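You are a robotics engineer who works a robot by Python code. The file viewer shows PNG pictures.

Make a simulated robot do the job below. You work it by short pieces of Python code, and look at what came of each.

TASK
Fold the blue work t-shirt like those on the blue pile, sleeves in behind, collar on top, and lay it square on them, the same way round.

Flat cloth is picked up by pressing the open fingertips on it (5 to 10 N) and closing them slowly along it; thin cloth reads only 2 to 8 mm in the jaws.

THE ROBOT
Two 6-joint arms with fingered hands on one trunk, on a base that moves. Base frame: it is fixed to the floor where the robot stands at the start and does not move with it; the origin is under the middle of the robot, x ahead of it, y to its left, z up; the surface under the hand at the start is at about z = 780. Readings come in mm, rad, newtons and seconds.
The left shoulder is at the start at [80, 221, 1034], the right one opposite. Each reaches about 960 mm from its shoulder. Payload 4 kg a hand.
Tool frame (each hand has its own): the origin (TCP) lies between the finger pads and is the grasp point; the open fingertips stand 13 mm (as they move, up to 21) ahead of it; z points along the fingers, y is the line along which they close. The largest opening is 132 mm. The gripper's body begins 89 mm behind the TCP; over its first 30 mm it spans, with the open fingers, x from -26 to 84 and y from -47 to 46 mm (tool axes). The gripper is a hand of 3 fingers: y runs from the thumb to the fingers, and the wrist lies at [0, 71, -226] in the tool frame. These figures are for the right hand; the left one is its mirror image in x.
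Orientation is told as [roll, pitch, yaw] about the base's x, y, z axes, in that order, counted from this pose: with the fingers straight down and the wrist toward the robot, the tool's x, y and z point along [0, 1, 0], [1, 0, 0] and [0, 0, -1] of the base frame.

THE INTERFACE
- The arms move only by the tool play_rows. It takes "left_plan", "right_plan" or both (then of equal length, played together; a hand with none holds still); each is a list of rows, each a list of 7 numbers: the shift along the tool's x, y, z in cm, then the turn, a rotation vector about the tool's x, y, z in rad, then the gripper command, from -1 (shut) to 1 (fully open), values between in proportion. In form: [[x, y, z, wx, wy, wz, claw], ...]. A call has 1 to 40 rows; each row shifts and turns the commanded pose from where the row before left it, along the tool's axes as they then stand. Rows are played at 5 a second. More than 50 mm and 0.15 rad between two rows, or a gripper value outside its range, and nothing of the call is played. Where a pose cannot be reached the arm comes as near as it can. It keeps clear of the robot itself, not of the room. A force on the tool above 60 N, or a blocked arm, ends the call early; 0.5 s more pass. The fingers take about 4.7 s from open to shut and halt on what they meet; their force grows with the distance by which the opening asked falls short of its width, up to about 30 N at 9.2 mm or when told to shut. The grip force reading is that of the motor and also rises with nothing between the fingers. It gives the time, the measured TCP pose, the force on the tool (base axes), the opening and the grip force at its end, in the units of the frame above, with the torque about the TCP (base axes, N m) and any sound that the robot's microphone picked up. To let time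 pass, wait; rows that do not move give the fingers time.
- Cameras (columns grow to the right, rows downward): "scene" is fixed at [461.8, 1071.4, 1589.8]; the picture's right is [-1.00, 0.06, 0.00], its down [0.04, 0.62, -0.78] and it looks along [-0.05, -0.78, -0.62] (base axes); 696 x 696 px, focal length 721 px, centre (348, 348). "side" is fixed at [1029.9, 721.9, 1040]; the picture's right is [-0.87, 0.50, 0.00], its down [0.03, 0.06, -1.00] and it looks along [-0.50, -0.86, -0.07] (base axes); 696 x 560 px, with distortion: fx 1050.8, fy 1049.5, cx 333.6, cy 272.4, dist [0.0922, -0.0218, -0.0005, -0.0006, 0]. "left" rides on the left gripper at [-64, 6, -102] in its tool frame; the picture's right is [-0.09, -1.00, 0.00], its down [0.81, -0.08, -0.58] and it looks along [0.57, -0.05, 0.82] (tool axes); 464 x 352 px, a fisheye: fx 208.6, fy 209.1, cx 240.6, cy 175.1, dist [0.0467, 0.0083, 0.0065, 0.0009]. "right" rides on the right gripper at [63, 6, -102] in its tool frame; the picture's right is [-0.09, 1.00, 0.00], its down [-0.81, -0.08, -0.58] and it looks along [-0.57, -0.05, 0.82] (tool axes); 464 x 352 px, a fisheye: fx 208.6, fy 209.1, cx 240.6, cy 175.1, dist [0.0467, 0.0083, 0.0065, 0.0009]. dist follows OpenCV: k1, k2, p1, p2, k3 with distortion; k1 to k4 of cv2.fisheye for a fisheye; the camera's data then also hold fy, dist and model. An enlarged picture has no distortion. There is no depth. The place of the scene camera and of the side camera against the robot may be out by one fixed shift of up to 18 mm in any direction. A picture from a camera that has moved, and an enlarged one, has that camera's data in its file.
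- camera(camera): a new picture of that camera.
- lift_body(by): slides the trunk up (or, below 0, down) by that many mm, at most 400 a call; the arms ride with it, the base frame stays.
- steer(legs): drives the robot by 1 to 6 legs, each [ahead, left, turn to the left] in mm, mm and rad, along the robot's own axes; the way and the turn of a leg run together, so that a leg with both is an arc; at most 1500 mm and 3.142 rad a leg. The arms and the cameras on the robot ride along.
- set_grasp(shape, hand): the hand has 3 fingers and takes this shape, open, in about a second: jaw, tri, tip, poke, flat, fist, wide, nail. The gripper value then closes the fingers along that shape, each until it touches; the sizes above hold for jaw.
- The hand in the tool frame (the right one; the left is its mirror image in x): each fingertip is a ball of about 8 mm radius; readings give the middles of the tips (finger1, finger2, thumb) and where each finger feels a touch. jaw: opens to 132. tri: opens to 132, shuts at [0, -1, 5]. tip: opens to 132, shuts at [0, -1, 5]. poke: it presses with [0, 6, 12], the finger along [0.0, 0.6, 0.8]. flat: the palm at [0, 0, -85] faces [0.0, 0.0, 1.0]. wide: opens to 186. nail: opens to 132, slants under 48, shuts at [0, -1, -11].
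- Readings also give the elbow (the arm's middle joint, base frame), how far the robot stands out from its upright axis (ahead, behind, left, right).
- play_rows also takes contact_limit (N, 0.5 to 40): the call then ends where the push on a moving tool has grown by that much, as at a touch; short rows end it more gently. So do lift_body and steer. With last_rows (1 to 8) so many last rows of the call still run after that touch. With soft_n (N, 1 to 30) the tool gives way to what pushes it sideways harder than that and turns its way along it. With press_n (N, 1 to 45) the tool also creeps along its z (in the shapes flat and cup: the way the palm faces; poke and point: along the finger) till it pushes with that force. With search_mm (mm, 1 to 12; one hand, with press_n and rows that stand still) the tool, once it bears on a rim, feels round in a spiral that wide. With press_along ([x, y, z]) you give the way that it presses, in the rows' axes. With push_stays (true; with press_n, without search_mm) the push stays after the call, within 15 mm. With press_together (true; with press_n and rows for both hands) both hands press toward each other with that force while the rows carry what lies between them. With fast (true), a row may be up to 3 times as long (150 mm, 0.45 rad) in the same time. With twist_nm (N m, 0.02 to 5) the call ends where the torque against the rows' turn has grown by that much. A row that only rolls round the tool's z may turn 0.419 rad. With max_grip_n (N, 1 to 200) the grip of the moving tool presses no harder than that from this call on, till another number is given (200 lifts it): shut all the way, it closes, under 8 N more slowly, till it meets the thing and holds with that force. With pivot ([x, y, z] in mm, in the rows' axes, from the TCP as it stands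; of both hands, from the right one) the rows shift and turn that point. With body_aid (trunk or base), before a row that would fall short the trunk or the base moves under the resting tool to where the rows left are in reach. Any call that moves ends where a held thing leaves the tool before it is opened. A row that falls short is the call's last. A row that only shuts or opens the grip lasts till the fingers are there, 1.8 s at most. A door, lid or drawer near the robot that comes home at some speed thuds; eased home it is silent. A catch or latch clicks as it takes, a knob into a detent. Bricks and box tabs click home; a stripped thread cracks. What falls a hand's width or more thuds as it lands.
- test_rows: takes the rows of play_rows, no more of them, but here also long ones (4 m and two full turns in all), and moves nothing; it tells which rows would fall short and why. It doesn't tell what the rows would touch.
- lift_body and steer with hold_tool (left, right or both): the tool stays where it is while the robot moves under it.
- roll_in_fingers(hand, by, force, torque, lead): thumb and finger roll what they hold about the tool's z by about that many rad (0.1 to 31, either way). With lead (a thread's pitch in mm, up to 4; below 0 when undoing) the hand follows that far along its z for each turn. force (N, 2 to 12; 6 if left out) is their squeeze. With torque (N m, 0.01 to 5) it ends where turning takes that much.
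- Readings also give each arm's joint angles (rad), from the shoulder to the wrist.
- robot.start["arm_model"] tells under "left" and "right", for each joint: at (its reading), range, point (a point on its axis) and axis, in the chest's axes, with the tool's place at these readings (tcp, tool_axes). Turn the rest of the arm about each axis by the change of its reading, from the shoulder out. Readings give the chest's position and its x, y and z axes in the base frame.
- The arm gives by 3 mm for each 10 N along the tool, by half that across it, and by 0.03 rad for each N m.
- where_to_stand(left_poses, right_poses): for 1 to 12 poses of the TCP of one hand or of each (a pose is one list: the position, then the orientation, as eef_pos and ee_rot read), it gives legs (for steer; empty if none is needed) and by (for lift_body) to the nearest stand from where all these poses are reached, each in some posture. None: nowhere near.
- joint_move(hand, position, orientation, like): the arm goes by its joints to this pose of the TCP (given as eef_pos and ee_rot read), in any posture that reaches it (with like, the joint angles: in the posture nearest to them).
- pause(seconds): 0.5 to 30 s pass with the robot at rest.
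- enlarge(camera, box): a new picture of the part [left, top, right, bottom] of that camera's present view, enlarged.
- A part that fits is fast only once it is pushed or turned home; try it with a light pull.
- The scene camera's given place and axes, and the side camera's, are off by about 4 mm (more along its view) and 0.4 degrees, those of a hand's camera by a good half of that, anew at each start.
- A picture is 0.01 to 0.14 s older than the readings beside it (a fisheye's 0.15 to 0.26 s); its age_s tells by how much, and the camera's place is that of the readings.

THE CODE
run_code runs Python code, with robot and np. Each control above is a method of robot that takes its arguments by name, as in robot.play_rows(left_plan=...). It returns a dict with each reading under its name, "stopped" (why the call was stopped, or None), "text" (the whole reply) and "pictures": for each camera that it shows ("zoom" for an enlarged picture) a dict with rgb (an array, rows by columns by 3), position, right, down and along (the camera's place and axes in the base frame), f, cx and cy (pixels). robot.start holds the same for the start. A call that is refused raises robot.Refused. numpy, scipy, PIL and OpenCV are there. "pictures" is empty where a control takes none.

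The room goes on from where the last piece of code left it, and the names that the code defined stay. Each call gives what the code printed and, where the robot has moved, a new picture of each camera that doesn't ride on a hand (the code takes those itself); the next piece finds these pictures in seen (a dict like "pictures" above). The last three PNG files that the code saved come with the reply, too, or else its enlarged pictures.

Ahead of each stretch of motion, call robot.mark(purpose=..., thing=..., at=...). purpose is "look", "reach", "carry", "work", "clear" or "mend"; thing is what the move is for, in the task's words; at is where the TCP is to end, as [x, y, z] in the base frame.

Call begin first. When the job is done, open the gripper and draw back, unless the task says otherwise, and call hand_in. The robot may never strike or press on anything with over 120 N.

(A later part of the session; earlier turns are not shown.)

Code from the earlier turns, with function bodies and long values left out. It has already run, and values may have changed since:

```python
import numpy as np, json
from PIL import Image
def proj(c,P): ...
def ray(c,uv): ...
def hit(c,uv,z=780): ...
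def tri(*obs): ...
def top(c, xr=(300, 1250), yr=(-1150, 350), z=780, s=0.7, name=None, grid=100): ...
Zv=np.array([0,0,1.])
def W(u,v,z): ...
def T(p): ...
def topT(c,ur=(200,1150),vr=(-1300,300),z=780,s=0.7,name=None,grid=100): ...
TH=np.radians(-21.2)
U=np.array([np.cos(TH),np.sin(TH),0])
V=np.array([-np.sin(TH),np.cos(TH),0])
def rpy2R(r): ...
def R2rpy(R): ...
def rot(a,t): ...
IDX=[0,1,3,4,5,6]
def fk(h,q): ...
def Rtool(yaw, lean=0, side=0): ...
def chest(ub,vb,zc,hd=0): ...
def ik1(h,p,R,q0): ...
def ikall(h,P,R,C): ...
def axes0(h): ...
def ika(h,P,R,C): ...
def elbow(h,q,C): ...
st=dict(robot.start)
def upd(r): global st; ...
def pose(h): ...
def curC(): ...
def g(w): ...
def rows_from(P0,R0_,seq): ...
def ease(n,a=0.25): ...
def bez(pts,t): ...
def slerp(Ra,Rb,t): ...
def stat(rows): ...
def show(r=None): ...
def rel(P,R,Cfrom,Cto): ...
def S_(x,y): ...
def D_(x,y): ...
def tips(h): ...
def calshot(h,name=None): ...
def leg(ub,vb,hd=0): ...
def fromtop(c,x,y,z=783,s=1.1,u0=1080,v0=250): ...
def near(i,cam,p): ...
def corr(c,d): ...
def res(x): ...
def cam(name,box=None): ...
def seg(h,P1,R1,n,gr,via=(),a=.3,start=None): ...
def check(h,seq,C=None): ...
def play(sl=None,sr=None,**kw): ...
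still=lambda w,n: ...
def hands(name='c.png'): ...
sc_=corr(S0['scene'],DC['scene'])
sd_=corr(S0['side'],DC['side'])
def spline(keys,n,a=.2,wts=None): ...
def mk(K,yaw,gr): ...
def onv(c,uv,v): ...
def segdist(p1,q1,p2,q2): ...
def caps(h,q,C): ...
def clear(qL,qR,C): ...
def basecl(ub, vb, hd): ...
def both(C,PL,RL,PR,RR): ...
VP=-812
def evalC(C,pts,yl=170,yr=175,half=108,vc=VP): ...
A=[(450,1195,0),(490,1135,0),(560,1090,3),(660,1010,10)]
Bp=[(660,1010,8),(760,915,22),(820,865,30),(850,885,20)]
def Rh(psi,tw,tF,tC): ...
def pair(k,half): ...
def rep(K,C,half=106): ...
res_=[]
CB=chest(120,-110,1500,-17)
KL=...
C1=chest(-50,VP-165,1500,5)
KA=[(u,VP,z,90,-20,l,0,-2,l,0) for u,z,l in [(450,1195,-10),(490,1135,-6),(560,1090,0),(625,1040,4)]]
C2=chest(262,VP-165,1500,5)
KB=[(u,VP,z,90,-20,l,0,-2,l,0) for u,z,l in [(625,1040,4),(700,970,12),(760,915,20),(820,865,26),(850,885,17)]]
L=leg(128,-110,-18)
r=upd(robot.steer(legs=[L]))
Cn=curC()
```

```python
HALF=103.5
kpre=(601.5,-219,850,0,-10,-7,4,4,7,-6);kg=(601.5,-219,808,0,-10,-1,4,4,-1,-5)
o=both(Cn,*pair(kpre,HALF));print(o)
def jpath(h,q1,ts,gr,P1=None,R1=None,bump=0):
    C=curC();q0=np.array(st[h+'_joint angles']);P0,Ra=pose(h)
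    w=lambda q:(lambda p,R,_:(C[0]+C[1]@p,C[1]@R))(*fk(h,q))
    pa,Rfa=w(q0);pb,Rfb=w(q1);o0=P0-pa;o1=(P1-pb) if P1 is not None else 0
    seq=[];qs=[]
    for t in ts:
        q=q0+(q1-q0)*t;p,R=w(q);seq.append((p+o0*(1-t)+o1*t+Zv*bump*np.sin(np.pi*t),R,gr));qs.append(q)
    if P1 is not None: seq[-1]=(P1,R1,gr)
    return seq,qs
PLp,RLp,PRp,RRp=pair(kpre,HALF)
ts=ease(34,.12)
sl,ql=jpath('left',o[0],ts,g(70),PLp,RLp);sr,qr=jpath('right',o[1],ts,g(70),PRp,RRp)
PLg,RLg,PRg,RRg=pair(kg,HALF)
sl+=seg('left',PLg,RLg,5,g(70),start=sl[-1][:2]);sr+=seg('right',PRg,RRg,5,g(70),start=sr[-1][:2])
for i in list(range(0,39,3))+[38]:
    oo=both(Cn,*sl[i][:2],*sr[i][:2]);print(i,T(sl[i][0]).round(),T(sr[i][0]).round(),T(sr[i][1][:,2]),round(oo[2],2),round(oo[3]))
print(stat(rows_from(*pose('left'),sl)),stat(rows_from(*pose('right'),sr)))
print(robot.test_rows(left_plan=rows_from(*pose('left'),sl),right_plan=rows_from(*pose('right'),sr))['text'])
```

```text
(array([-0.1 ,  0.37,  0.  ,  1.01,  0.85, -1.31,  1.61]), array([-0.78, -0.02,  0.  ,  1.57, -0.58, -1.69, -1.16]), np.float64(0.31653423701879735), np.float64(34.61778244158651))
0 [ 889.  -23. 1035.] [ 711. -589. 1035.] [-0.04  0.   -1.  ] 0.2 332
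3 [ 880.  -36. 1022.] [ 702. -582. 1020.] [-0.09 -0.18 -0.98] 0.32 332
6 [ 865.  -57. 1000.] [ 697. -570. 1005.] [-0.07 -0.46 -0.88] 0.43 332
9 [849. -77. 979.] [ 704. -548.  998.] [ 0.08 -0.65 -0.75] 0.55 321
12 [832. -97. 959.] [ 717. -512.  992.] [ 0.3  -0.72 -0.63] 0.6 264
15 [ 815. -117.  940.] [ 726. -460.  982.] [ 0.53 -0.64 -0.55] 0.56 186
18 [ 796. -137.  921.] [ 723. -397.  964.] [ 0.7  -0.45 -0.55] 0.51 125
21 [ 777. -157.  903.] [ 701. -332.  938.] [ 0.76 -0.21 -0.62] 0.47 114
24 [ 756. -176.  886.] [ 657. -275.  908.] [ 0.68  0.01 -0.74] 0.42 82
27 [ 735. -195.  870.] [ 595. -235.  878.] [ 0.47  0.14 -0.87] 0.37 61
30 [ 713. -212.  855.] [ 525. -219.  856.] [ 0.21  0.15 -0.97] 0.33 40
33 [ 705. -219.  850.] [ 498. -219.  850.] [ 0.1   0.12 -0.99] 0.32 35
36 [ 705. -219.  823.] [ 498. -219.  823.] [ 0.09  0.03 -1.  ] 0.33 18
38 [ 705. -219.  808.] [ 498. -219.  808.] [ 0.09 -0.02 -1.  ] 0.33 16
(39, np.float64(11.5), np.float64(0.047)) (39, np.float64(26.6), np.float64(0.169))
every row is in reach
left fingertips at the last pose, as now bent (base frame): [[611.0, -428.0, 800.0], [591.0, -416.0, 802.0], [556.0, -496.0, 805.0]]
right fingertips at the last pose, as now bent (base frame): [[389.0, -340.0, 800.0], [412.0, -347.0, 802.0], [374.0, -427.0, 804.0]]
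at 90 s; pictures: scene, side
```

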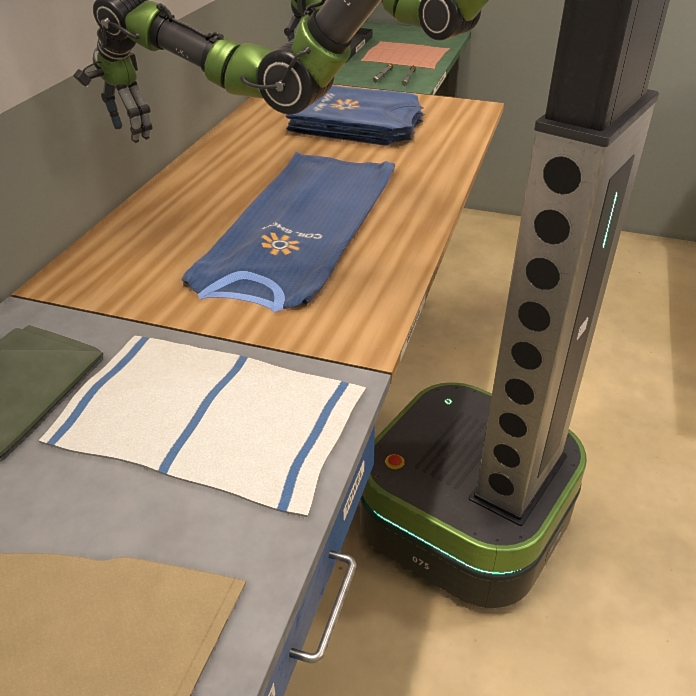

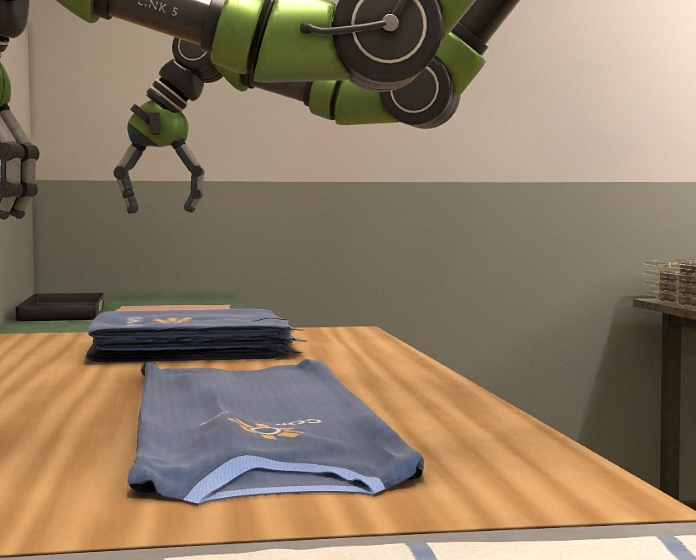

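```python
ts=ease(39,.09)
sl,ql=jpath('left',o[0],ts,g(70),PLp,RLp);sr,qr=jpath('right',o[1],ts,g(70),PRp,RRp)
print(stat(rows_from(*pose('right'),sr)))
r=play(sl,sr)
l,rr=hands();
Image.fromarray(np.hstack([topT(l,ur=(420,790),vr=(-420,0),s=1.5,z=790,grid=50),topT(rr,ur=(420,790),vr=(-420,0),s=1.5,z=790,grid=50)])).save('b.png')
```

```text
(39, np.float64(22.4), np.float64(0.142))
stopped: None t 98.9
left uvz [ 705.8 -218.6  849.7] z-axis [-0.07 -0.12 -0.99] y-axis [ 0.17  0.98 -0.13] F [-0.8  1.7  0.5] w 69.9 gf 0.1 q [-0.1   0.38  1.01  0.85 -1.31  1.62] tips [[-12.2, 43.1, 6.4], [12.6, 43.0, 5.2], [0.1, -44.3, 3.3]]
right uvz [ 500.1 -218.9  849.5] z-axis [ 0.1   0.12 -0.99] y-axis [-0.07  0.99  0.11] F [0.6 0.9 0.7] w 69.3 gf 0.2 q [-0.78 -0.01  1.57 -0.58 -1.69 -1.16] tips [[11.9, 43.0, 5.0], [-12.8, 43.3, 5.3], [0.7, -44.5, 4.2]]
chest [ 129.8 -110.1 1500.4] [80.0, -147.2, -0.678]
at 99 s; pictures: scene, side, c.png, b.png
```

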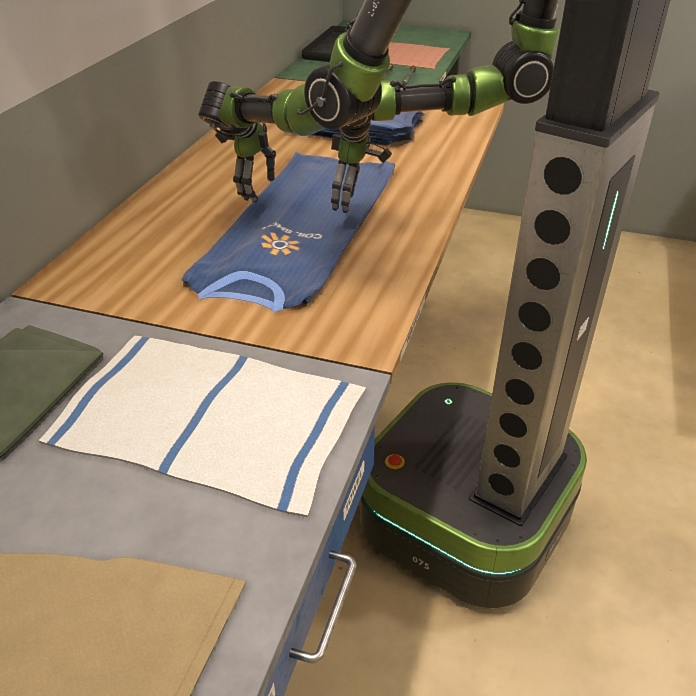

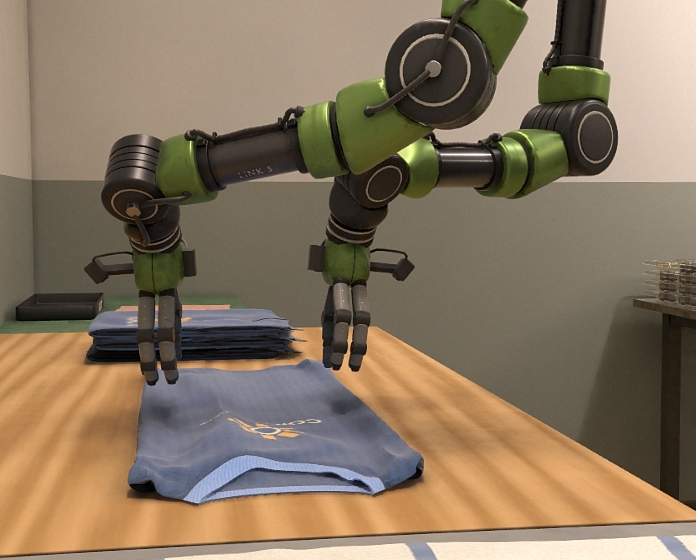

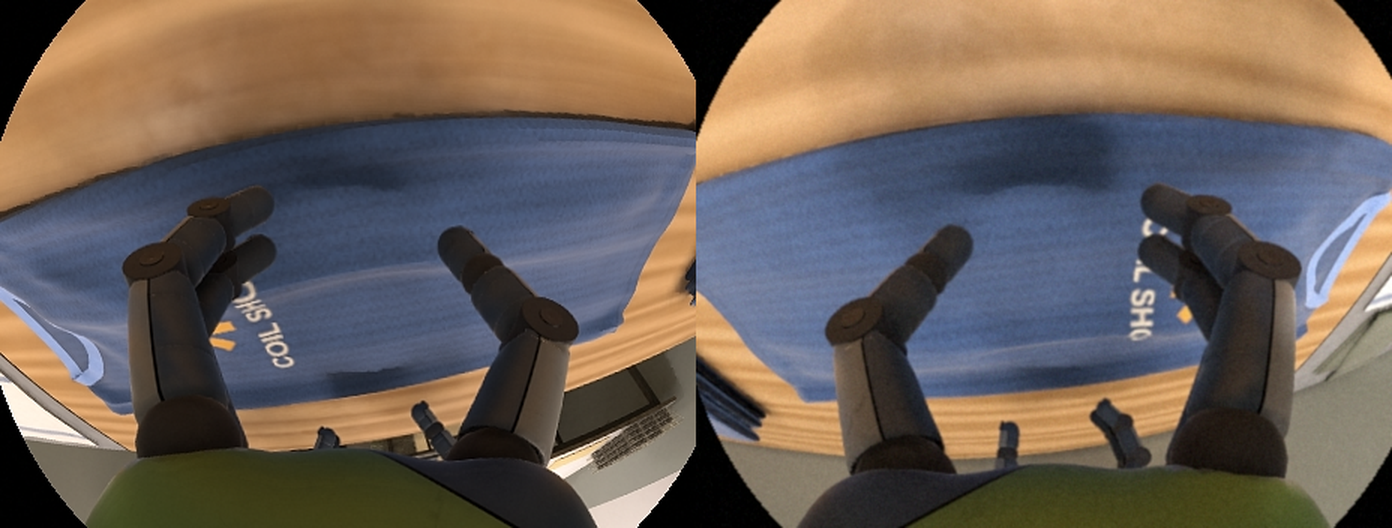

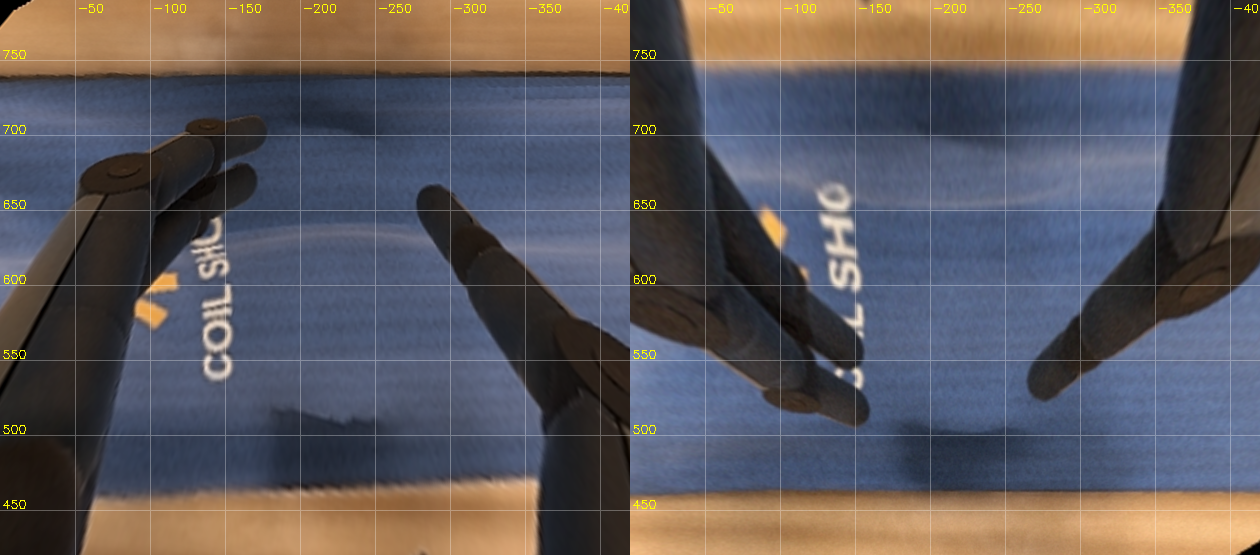

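```python
HALF=105
kg=(600.5,-219,806,0,-10,1.5,4.5,4,1.5,-5.5)
PLg,RLg,PRg,RRg=pair(kg,HALF)
sl=seg('left',PLg,RLg,6,g(70));sr=seg('right',PRg,RRg,6,g(70))
print([round(both(Cn,*a_[:2],*b_[:2])[3]) for a_,b_ in zip(sl,sr)])
tx=robot.test_rows(left_plan=rows_from(*pose('left'),sl),right_plan=rows_from(*pose('right'),sr))['text'];print(tx)
if 'short' not in tx:
    robot.mark(purpose='reach',thing='blue work t-shirt, middle line',at=W(705,-219,797).tolist())
    r=play(sl,sr)
    r=upd(robot.play_rows(left_plan=still(70,8),right_plan=still(70,8),press_n=9));show(r)
hands();
```

```text
[33, 28, 24, 22, 23, 24]
every row is in reach
left fingertips at the last pose, as now bent (base frame): [[611.0, -428.0, 799.0], [591.0, -416.0, 802.0], [556.0, -497.0, 801.0]]
right fingertips at the last pose, as now bent (base frame): [[384.0, -339.0, 800.0], [407.0, -346.0, 803.0], [370.0, -425.0, 801.0]]
stopped: None t 100.4
left uvz [ 705.3 -219.   805.5] z-axis [-0.08  0.03 -1.  ] y-axis [0.17 0.99 0.01] F [0.2 0.6 1.6] w 69.9 gf 0.1 q [-0.15  0.49  0.73  0.74 -1.18  1.61] tips [[-12.2, 43.1, 6.4], [12.6, 43.0, 5.2], [0.1, -44.3, 3.3]]
right uvz [ 495.2 -218.9  805.4] z-axis [ 0.1   0.03 -0.99] y-axis [-0.07  1.    0.02] F [0.2 0.7 0.5] w 69.3 gf 0.0 q [-0.83  0.03  1.37 -0.64 -1.64 -1.05] tips [[11.9, 43.0, 5.0], [-12.8, 43.3, 5.3], [0.7, -44.5, 4.2]]
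chest [ 130.1 -110.2 1500.4] [80.0, -147.2, -0.678]
stopped: None t 102.3
left uvz [ 705.  -219.1  797.7] z-axis [-0.07  0.03 -1.  ] y-axis [0.17 0.98 0.02] F [-0.9  0.8  7.6] w 69.9 gf 0.1 q [-0.15  0.52  0.65  0.75 -1.14  1.57] tips [[-12.1, 42.8, 4.8], [12.6, 43.0, 5.2], [0.1, -44.3, 3.3]]
right uvz [ 496.4 -218.4  797. ] z-axis [ 0.1   0.02 -0.99] y-axis [-0.07  1.    0.02] F [-0.4  0.6  9.3] w 69.6 gf 0.1 q [-0.83  0.05  1.32 -0.64 -1.62 -1.03] tips [[11.9, 43.0, 5.0], [-12.8, 43.3, 5.3], [0.7, -44.5, 4.2]]
chest [ 128.2 -109.8 1500.6] [80.0, -147.2, -0.678]
at 102 s; pictures: scene, side, c.png
```

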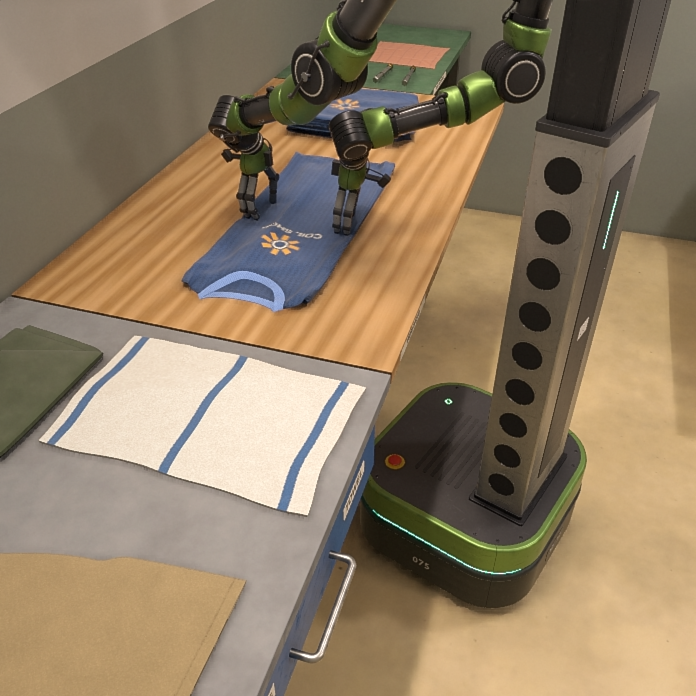

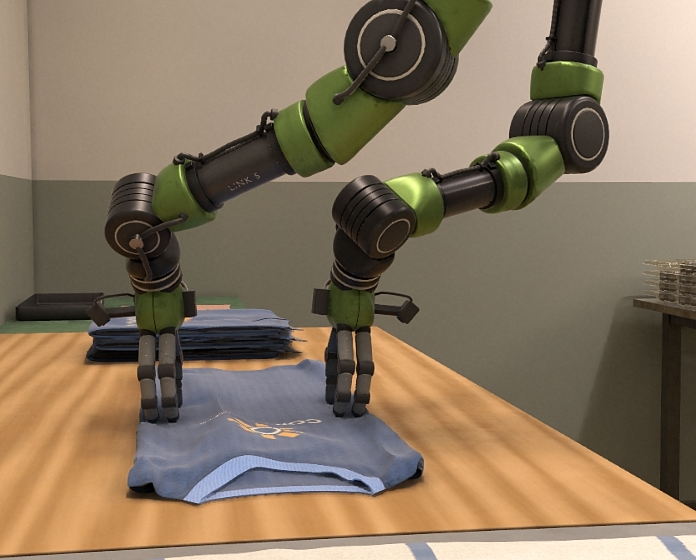

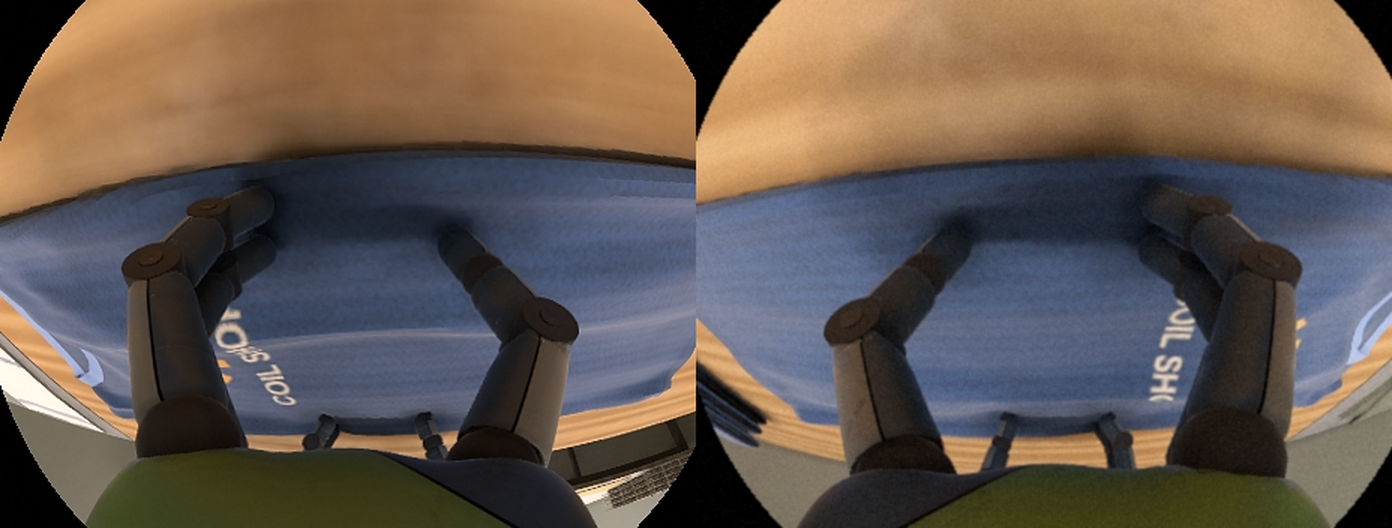

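```python
robot.mark(purpose='work',thing='blue work t-shirt, pinch the middle line',at=W(705,-219,796).tolist())
cl=[[0,0,0,0,0,0,g(w)] for w in np.arange(65,-1,-5)]+still(0,2)
r=upd(robot.play_rows(left_plan=cl,right_plan=cl,press_n=9));show(r)
hands();
b=cam('side',[90,340,450,530]);Image.fromarray(b['rgb']).save('b.png')
a=cam('scene',[180,130,400,330]);Image.fromarray(a['rgb']).save('a.png')
```

```text
stopped: None t 109.6
left uvz [ 704.9 -218.5  794.7] z-axis [-0.07  0.03 -1.  ] y-axis [0.17 0.98 0.02] F [0.3 2.5 9.3] w 16.8 gf 30.3 q [-0.15  0.52  0.64  0.76 -1.13  1.57] tips [[-12.1, 11.6, 1.6], [12.1, 11.1, 2.9], [-0.4, -10.1, 1.3]]
right uvz [ 497.3 -217.6  794.7] z-axis [ 0.1   0.03 -0.99] y-axis [-0.07  1.    0.02] F [0.3 0.6 8.6] w 16.8 gf 29.9 q [-0.83  0.05  1.32 -0.64 -1.61 -1.03] tips [[12.6, 12.8, 2.4], [-12.3, 12.9, 2.5], [-0.7, -9.8, 0.8]]
chest [ 128.3 -109.5 1500.5] [80.0, -147.2, -0.678]
at 110 s; pictures: scene, side, c.png, b.png, a.png
```

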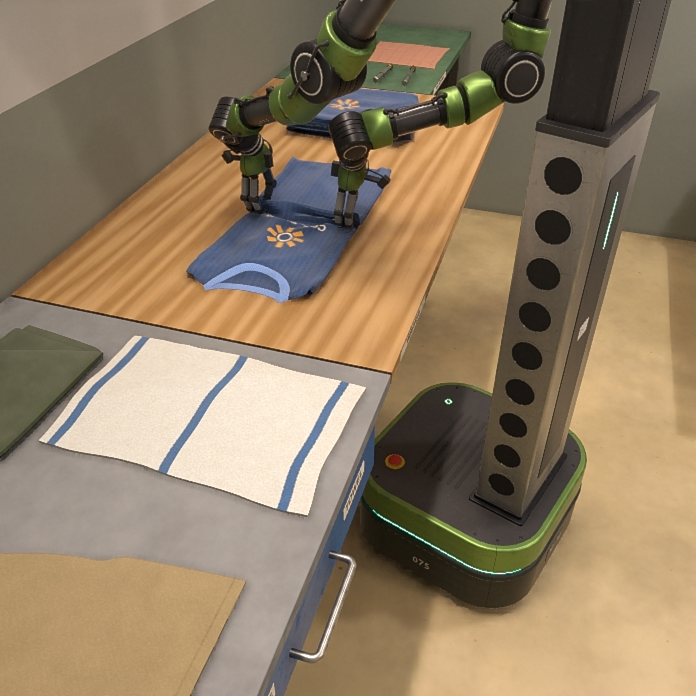

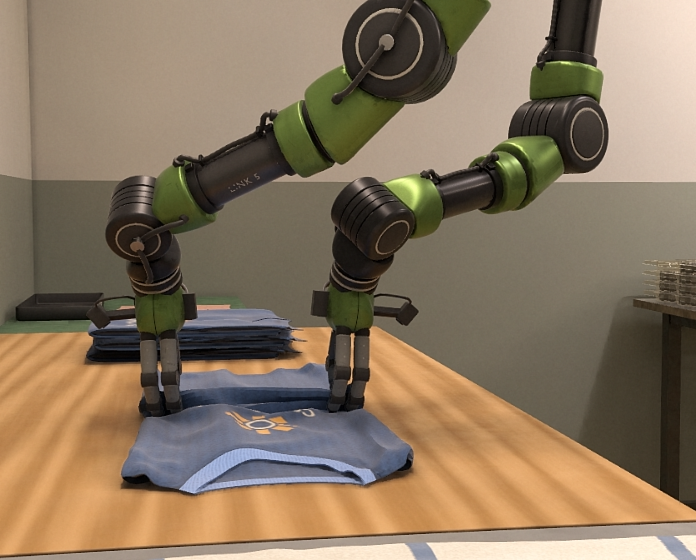

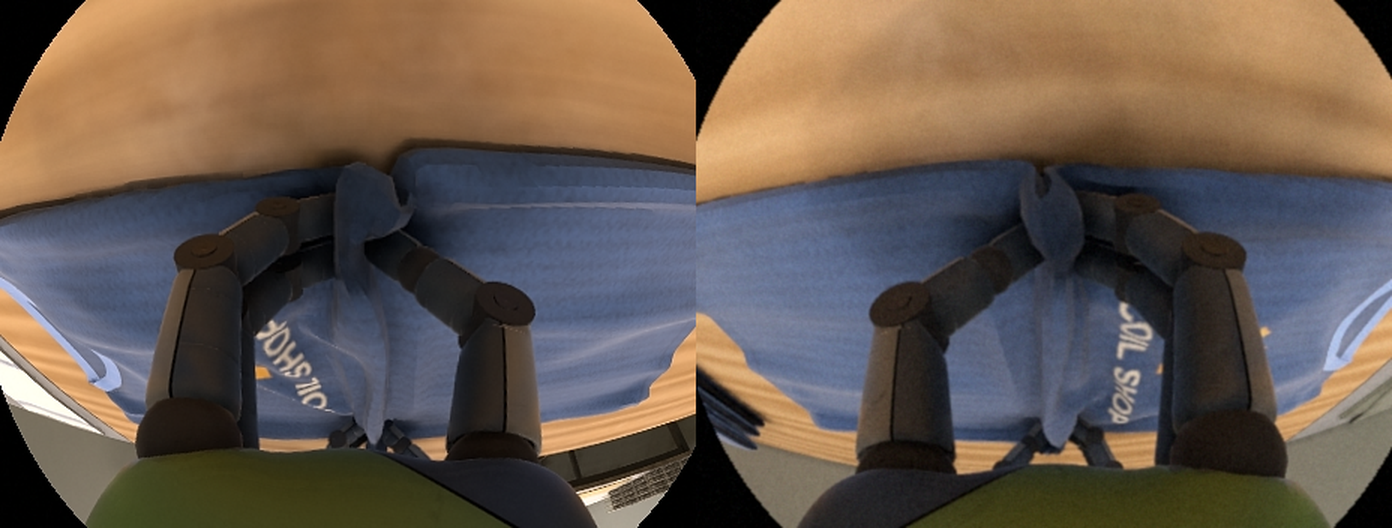

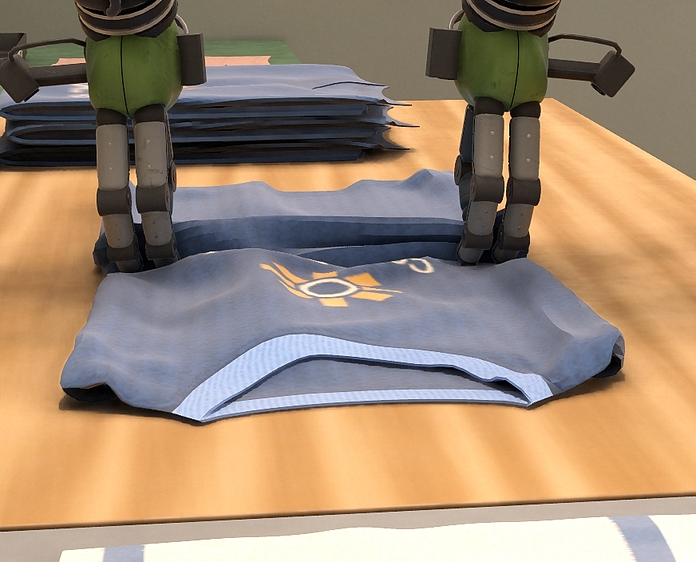

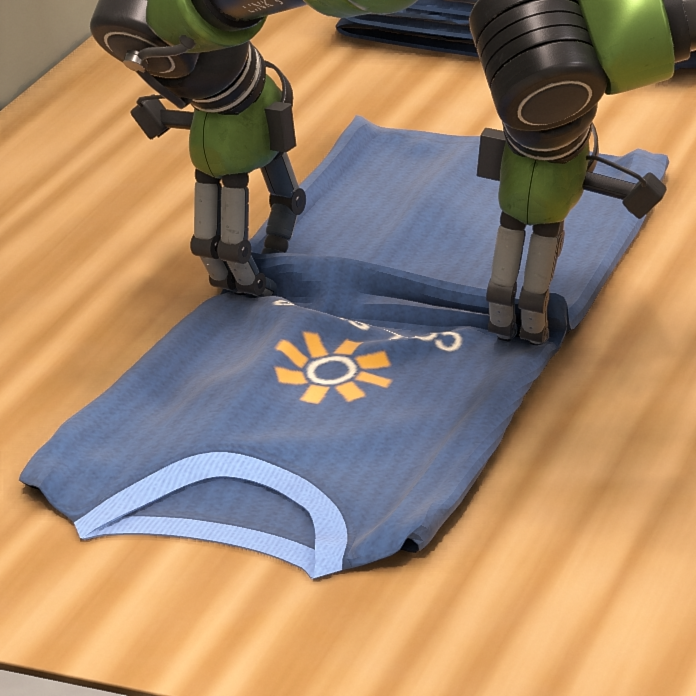

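```python
HALF=104.3
Cn=curC();C1=chest(-50,VP-165,1500,5)
pc,_=rel(W(445,VP,1200),np.eye(3),C1,Cn);pc=T(pc);psi1=90-5+np.degrees(st['robot x, y, heading'][2]-TH);print(pc,psi1)
KL=[(601,-218,795,0,-10,1.5,4.5,4,1.5,-5.5),(601,-218,830,0,-10,-3,4.5,4,5,-6),(601,-218,890,0,-10,-10,4,4,9,-7),(601,-218,980,2,-10,-16,2,4,12,-10),(603,-215,1070,12,-11,-20,-3,4,8,-13),(620,-192,1148,38,-15,-17,-4,2,-3,-10),(pc[0],pc[1],1200,psi1,-20,-10,0,-2,-10,0)]
K=spline(KL,32,.15,wts=[35,60,90,100,120,130])
def seqs(K,gr=-1,half=None):
    P=[pair(k,half or HALF) for k in K];G=gr if np.ndim(gr) else [gr]*len(P)
    return [(p[0],p[1],x) for p,x in zip(P,G)],[(p[2],p[3],x) for p,x in zip(P,G)]
def audit(sl,sr,C=None):
    C=C or curC();O=[both(C,*a_[:2],*b_[:2]) for a_,b_ in zip(sl,sr)]
    if any(o is None for o in O): print('unreachable rows',[i for i,o in enumerate(O) if o is None]);return False
    print('margin',round(min(o[2] for o in O),2),'min j4',round(min(min(o[0][3],o[1][3]) for o in O),2),'clear',round(min(o[3] for o in O)),stat(rows_from(*pose('left'),sl)),stat(rows_from(*pose('right'),sr)))
    tx=robot.test_rows(left_plan=rows_from(*pose('left'),sl),right_plan=rows_from(*pose('right'),sr))['text'].split('left fingertips')[0];print(tx)
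    return 'short' not in tx
sl,sr=seqs(K)
if audit(sl,sr):
    robot.mark(purpose='work',thing='blue work t-shirt, fold in half',at=sl[-1][0].tolist())
    r=play(sl,sr)
hands();
b=cam('side',[0,0,696,560]);a=cam('scene',[120,0,420,300]);Image.fromarray(a['rgb']).save('a.png')
```

```text
[ 648.24 -148.83 1199.96] 67.35346149013019
margin 0.02 min j4 0.63 clear 27 (32, np.float64(20.0), np.float64(0.072)) (32, np.float64(20.0), np.float64(0.084))
every row is in reach

stopped: None t 117.1
left uvz [ 689.7  -50.3 1196.7] z-axis [ 0.16 -0.07 -0.99] y-axis [-0.72  0.67 -0.16] F [-0.1 -0.8  0.6] w 15.1 gf 30.1 q [ 0.12  0.22  2.35  0.38 -1.75  2.8 ] tips [[-12.2, 11.1, 3.4], [12.1, 11.1, 2.9], [0.0, -9.3, -0.4]]
right uvz [ 608.1 -244.1 1195.6] z-axis [ 0.16 -0.07 -0.98] y-axis [-0.89  0.42 -0.18] F [ 0.2  1.2 -0.9] w 15.1 gf 29.9 q [-0.69  0.33  2.15 -0.6  -1.75 -2.67] tips [[11.8, 11.1, 3.4], [-11.7, 14.1, 4.5], [-0.4, -9.7, -0.3]]
chest [ 130.2 -109.4 1500.4] [80.0, -147.2, -0.678]
at 118 s; pictures: scene, side, c.png, a.png
```

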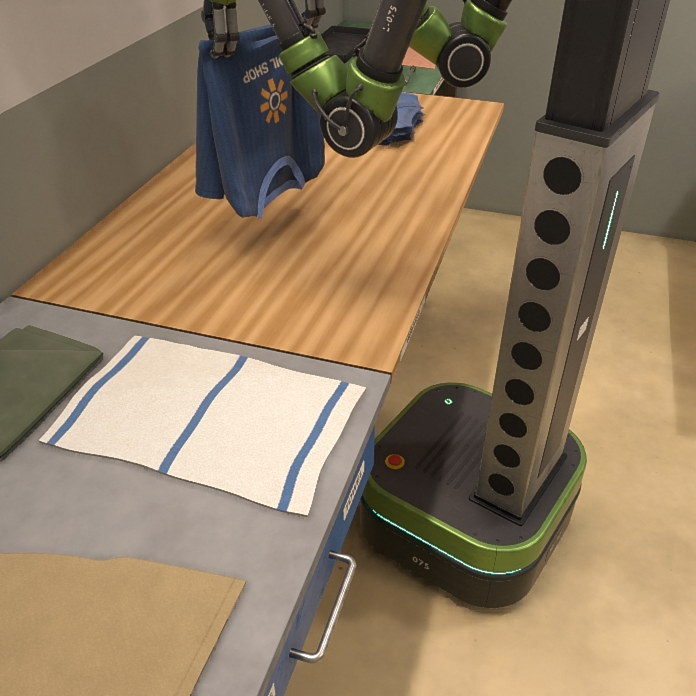

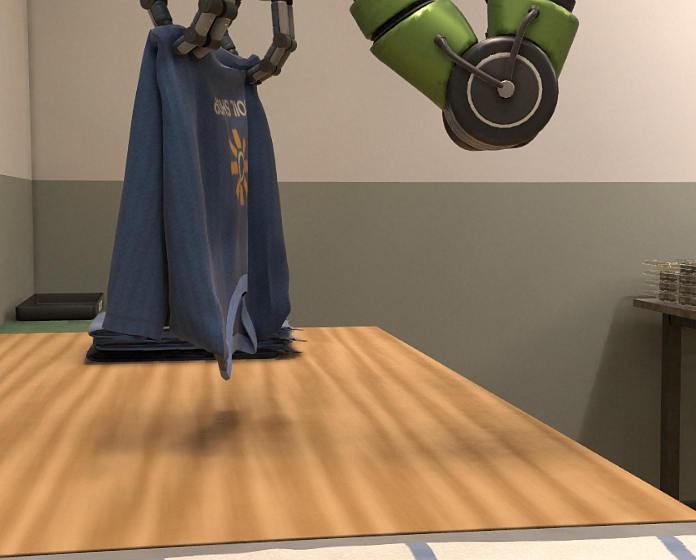

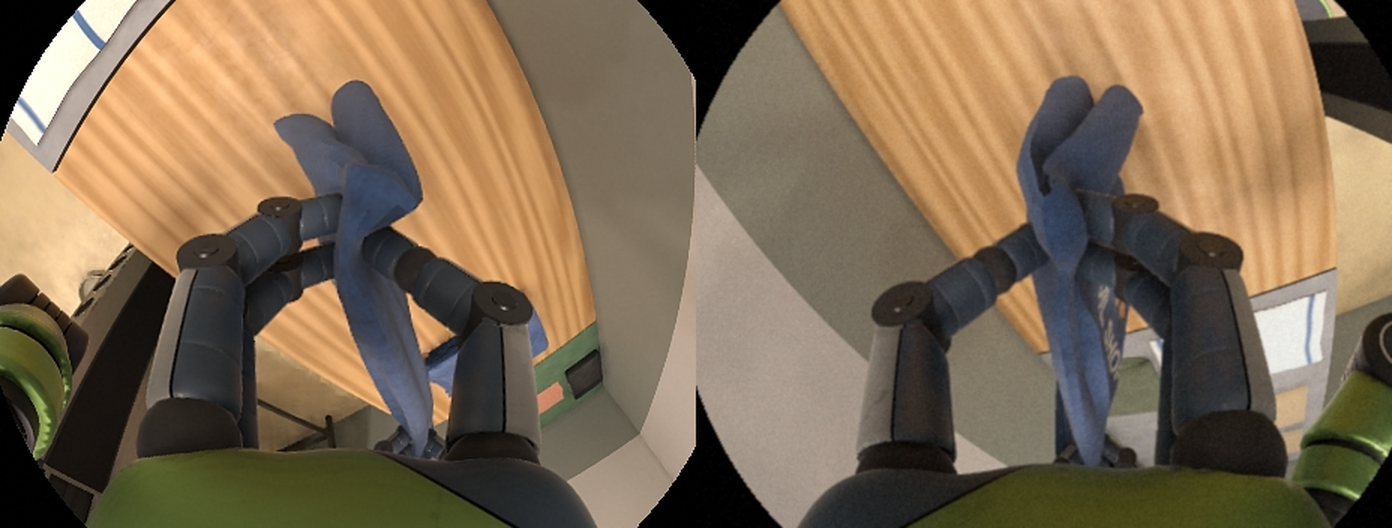

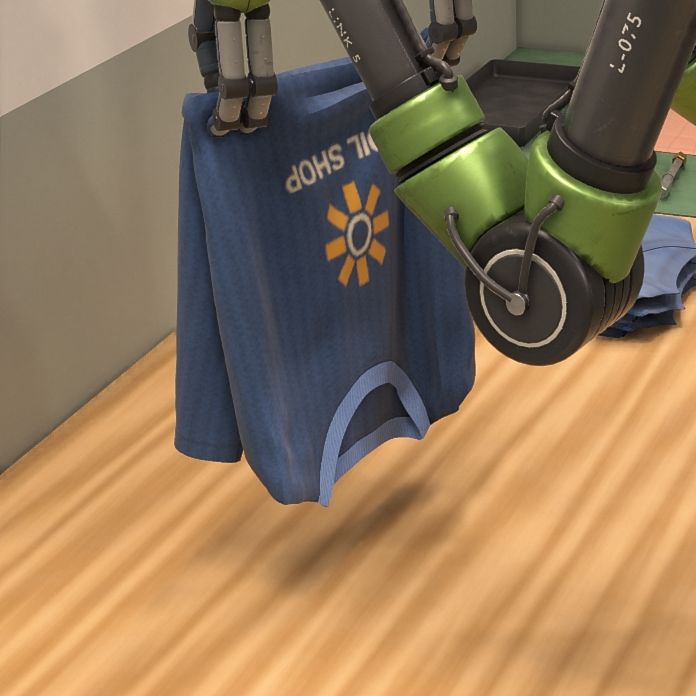

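```python
p1,e1=tri((a,(325,506)),(sd_,(227,380)));p2,e2=tri((a,(178,450)),(sd_,(104,329)))
print('neck tip',T(p1),e1,'hem corner',T(p2),e2)
if p1[2]>845:
    robot.mark(purpose='carry',thing='blue work t-shirt, to the blue pile',at=W(445,VP+104,1197).tolist())
    L=leg(-50,VP-165,5);print(L)
    r=upd(robot.steer(legs=[L]));show(r)
l,rr=hands();
Image.fromarray(np.hstack([topT(l,z=832,ur=(380,880),vr=(-1020,-600),s=1.5,grid=50),topT(rr,z=832,ur=(380,880),vr=(-1020,-600),s=1.5,grid=50)])).save('b.png')
b=cam('side',[60,60,440,400]);Image.fromarray(b['rgb']).save('a.png')
```

```text
neck tip [642.6  -73.65 850.81] [np.float64(0.8114874490916988), np.float64(0.8114874490917101)] hem corner [765.15 -34.13 909.68] [np.float64(2.8494777089366865), np.float64(2.8494777089365066)]
[-81.5893591945288, -888.7655821448997, 0.39525666117691866]
stopped: None t 123.3
left uvz [ 444.8 -695.4 1196.4] z-axis [ 0.17 -0.01 -0.99] y-axis [-0.93  0.34 -0.16] F [ 0.  -1.5  0. ] w 14.8 gf 29.9 q [ 0.12  0.22  2.35  0.38 -1.75  2.8 ] tips [[-12.2, 11.1, 3.4], [12.1, 11.1, 2.9], [0.0, -9.3, -0.4]]
right uvz [ 444.3 -906.3 1195.8] z-axis [ 0.18 -0.01 -0.98] y-axis [-0.98  0.04 -0.18] F [-0.7  1.8 -1.6] w 14.8 gf 29.7 q [-0.68  0.33  2.15 -0.6  -1.75 -2.67] tips [[11.8, 11.1, 3.4], [-11.7, 14.1, 4.5], [0.0, -7.4, 0.3]]
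chest [ -48.5 -965.6 1500.4] [-398.2, -884.6, -0.284]
at 124 s; pictures: scene, side, c.png, b.png, a.png
```

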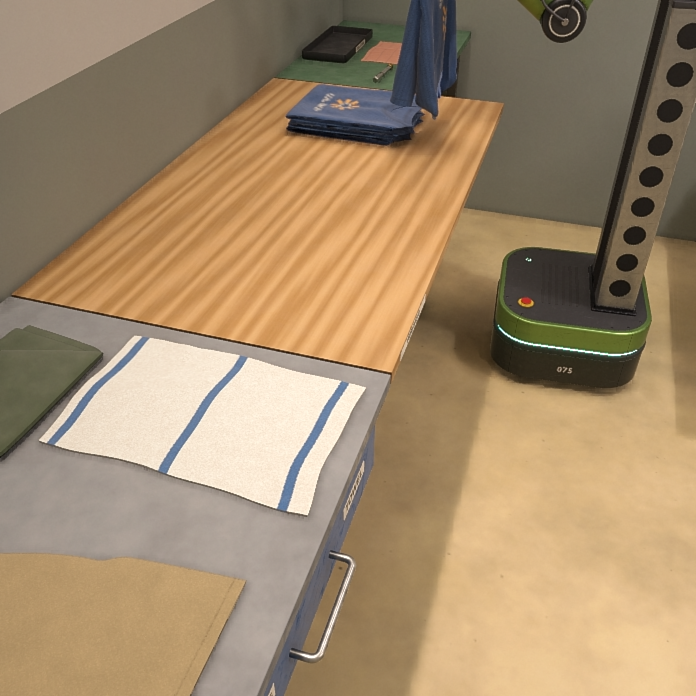

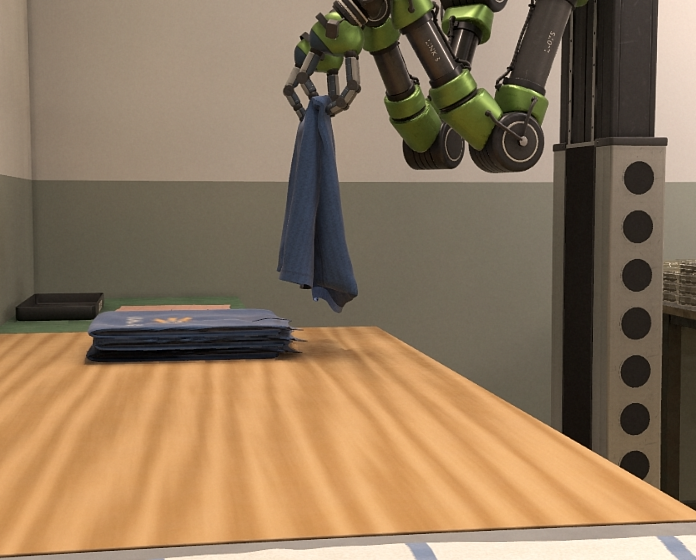

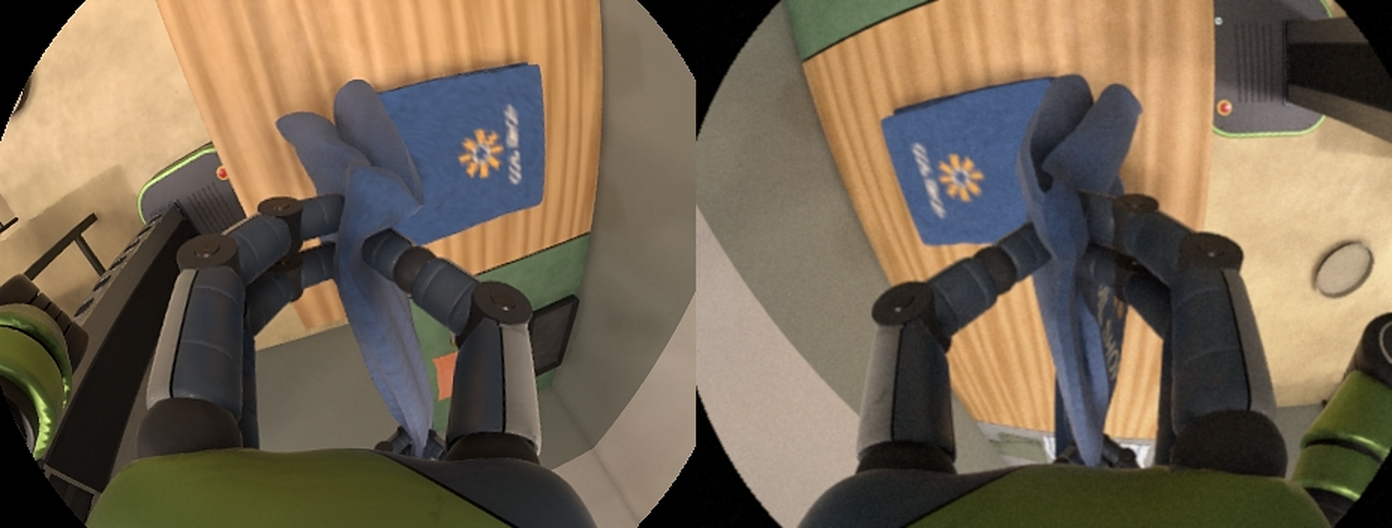

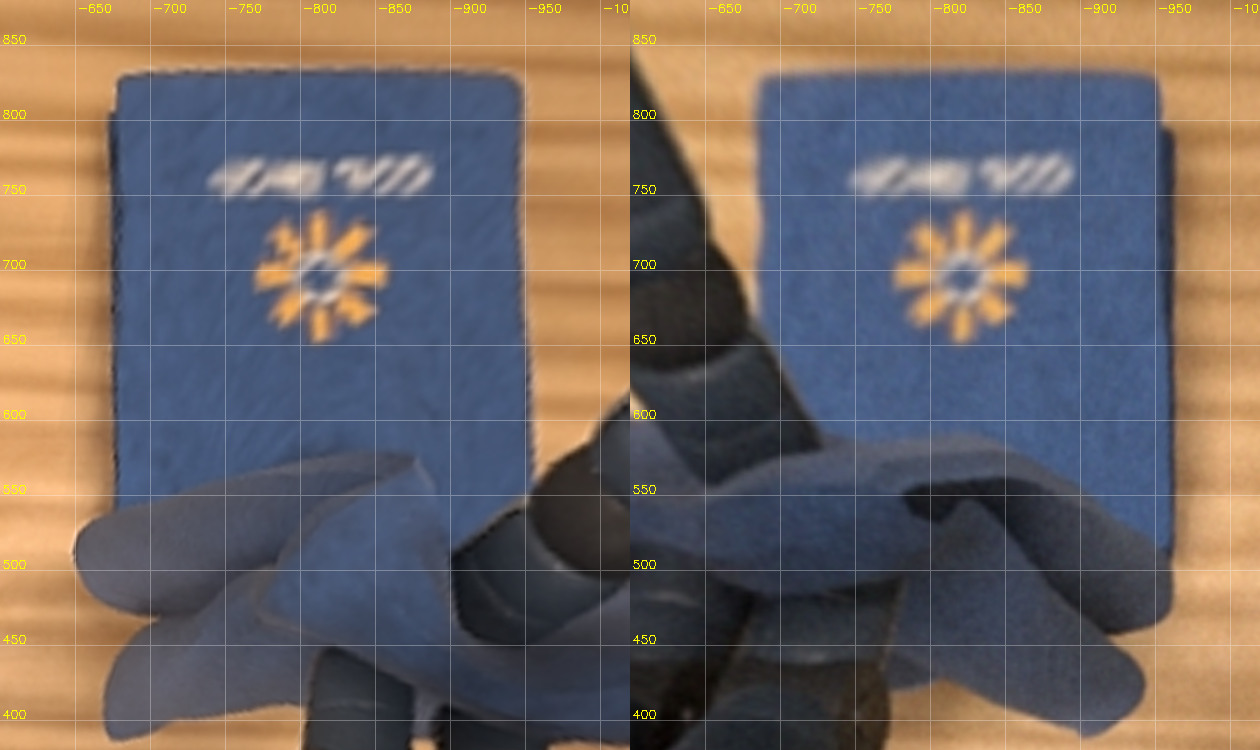

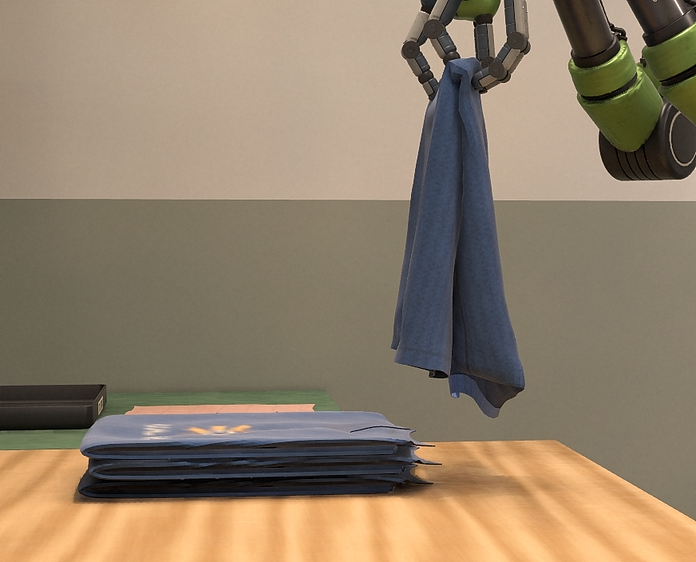

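```python
print('hem outer left',onv(b,(396,362),-680),'hem inner left',onv(b,(448,372),-680),'hem right',onv(b,(392,347),-930),'neck L',onv(b,(494,417),-725),'neck R',onv(b,(455,398),-880),'shoulder',onv(b,(524,385),-680))
VP=-815
v0=(T(pose('left')[0])[1]+T(pose('right')[0])[1])/2
prof=[(445,v0,1197,-10),(425,VP+4,1160,-10),(428,VP,1124,-9),(470,VP,1112,-6),(530,VP,1100,-3),(585,VP,1063,1),(625,VP,1030,4)]
KA=spline([(u,v,z,90,-20,l,0,-2,l,0) for u,v,z,l in prof],22,.18)
sl,sr=seqs(KA);ok=audit(sl,sr)
```

```text
hem outer left [ 520.59 -680.    912.9 ] hem inner left [ 468.23 -680.    902.4 ] hem right [ 498.43 -930.    911.67] neck L [ 413.93 -725.    851.65] neck R [ 432.8  -880.    857.14] shoulder [ 390.73 -680.    888.5 ]
margin 0.19 min j4 1.22 clear 106 (22, np.float64(20.5), np.float64(0.022)) (22, np.float64(20.5), np.float64(0.022))
every row is in reach
at 124 s; pictures: scene, side
```

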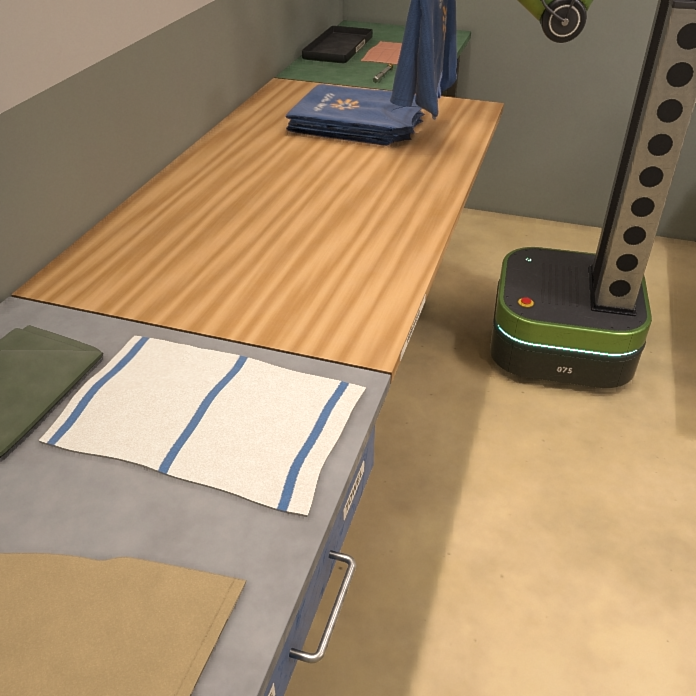

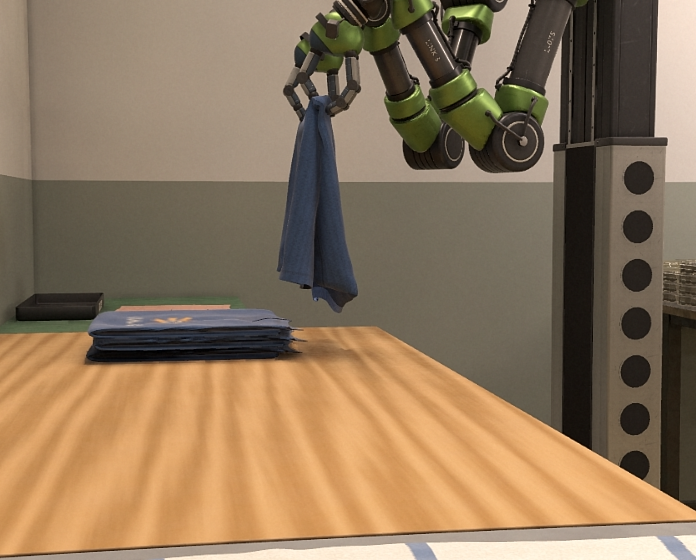

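```python
prof=[(445,v0,1197,-10),(415,VP+5,1162,-10),(405,VP,1124,-9),(428,VP,1104,-8),(482,VP,1097,-5),(537,VP,1085,-2),(586,VP,1055,1),(625,VP,1022,4)]
KA=spline([(u,v,z,90,-20,l,0,-2,l,0) for u,v,z,l in prof],24,.15)
sl,sr=seqs(KA);ok=audit(sl,sr)
print([tuple(k[[0,2]].round()) for k in KA][12:19])
if ok:
    robot.mark(purpose='carry',thing='blue work t-shirt, lay it on the blue pile',at=sl[-1][0].tolist())
    r=play(sl[:16],sr[:16])
b=cam('side',[60,100,420,391]);Image.fromarray(b['rgb']).save('a.png')
a=cam('scene',[280,0,470,190]);Image.fromarray(a['rgb']).save('b.png')
hands();
```

```text
margin 0.16 min j4 1.2 clear 106 (24, np.float64(17.7), np.float64(0.017)) (24, np.float64(17.7), np.float64(0.017))
every row is in reach

[(np.float64(495.0), np.float64(1095.0)), (np.float64(511.0), np.float64(1092.0)), (np.float64(527.0), np.float64(1088.0)), (np.float64(543.0), np.float64(1083.0)), (np.float64(557.0), np.float64(1075.0)), (np.float64(571.0), np.float64(1066.0)), (np.float64(584.0), np.float64(1056.0))]
stopped: None t 128.2
left uvz [ 542.5 -712.  1083.8] z-axis [ 0.03 -0.   -1.  ] y-axis [-0.94  0.35 -0.03] F [ 0.3 -1.2  0.2] w 14.5 gf 30.4 q [ 0.03  0.31  1.83  0.3  -1.47  2.74] tips [[-12.2, 11.1, 3.4], [12.1, 10.7, 3.7], [0.0, -9.3, -0.4]]
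right uvz [ 541.9 -920.4 1083. ] z-axis [ 0.03  0.   -1.  ] y-axis [-1.    0.04 -0.03] F [-0.5  1.5 -0.6] w 14.8 gf 30.5 q [-0.48  0.38  1.72 -0.39 -1.47 -2.63] tips [[12.5, 11.6, 2.8], [-11.7, 14.1, 4.5], [0.0, -7.4, 0.3]]
chest [ -47.3 -967.2 1500.4] [-398.2, -884.7, -0.284]
at 129 s; pictures: scene, side, a.png, b.png, c.png
```

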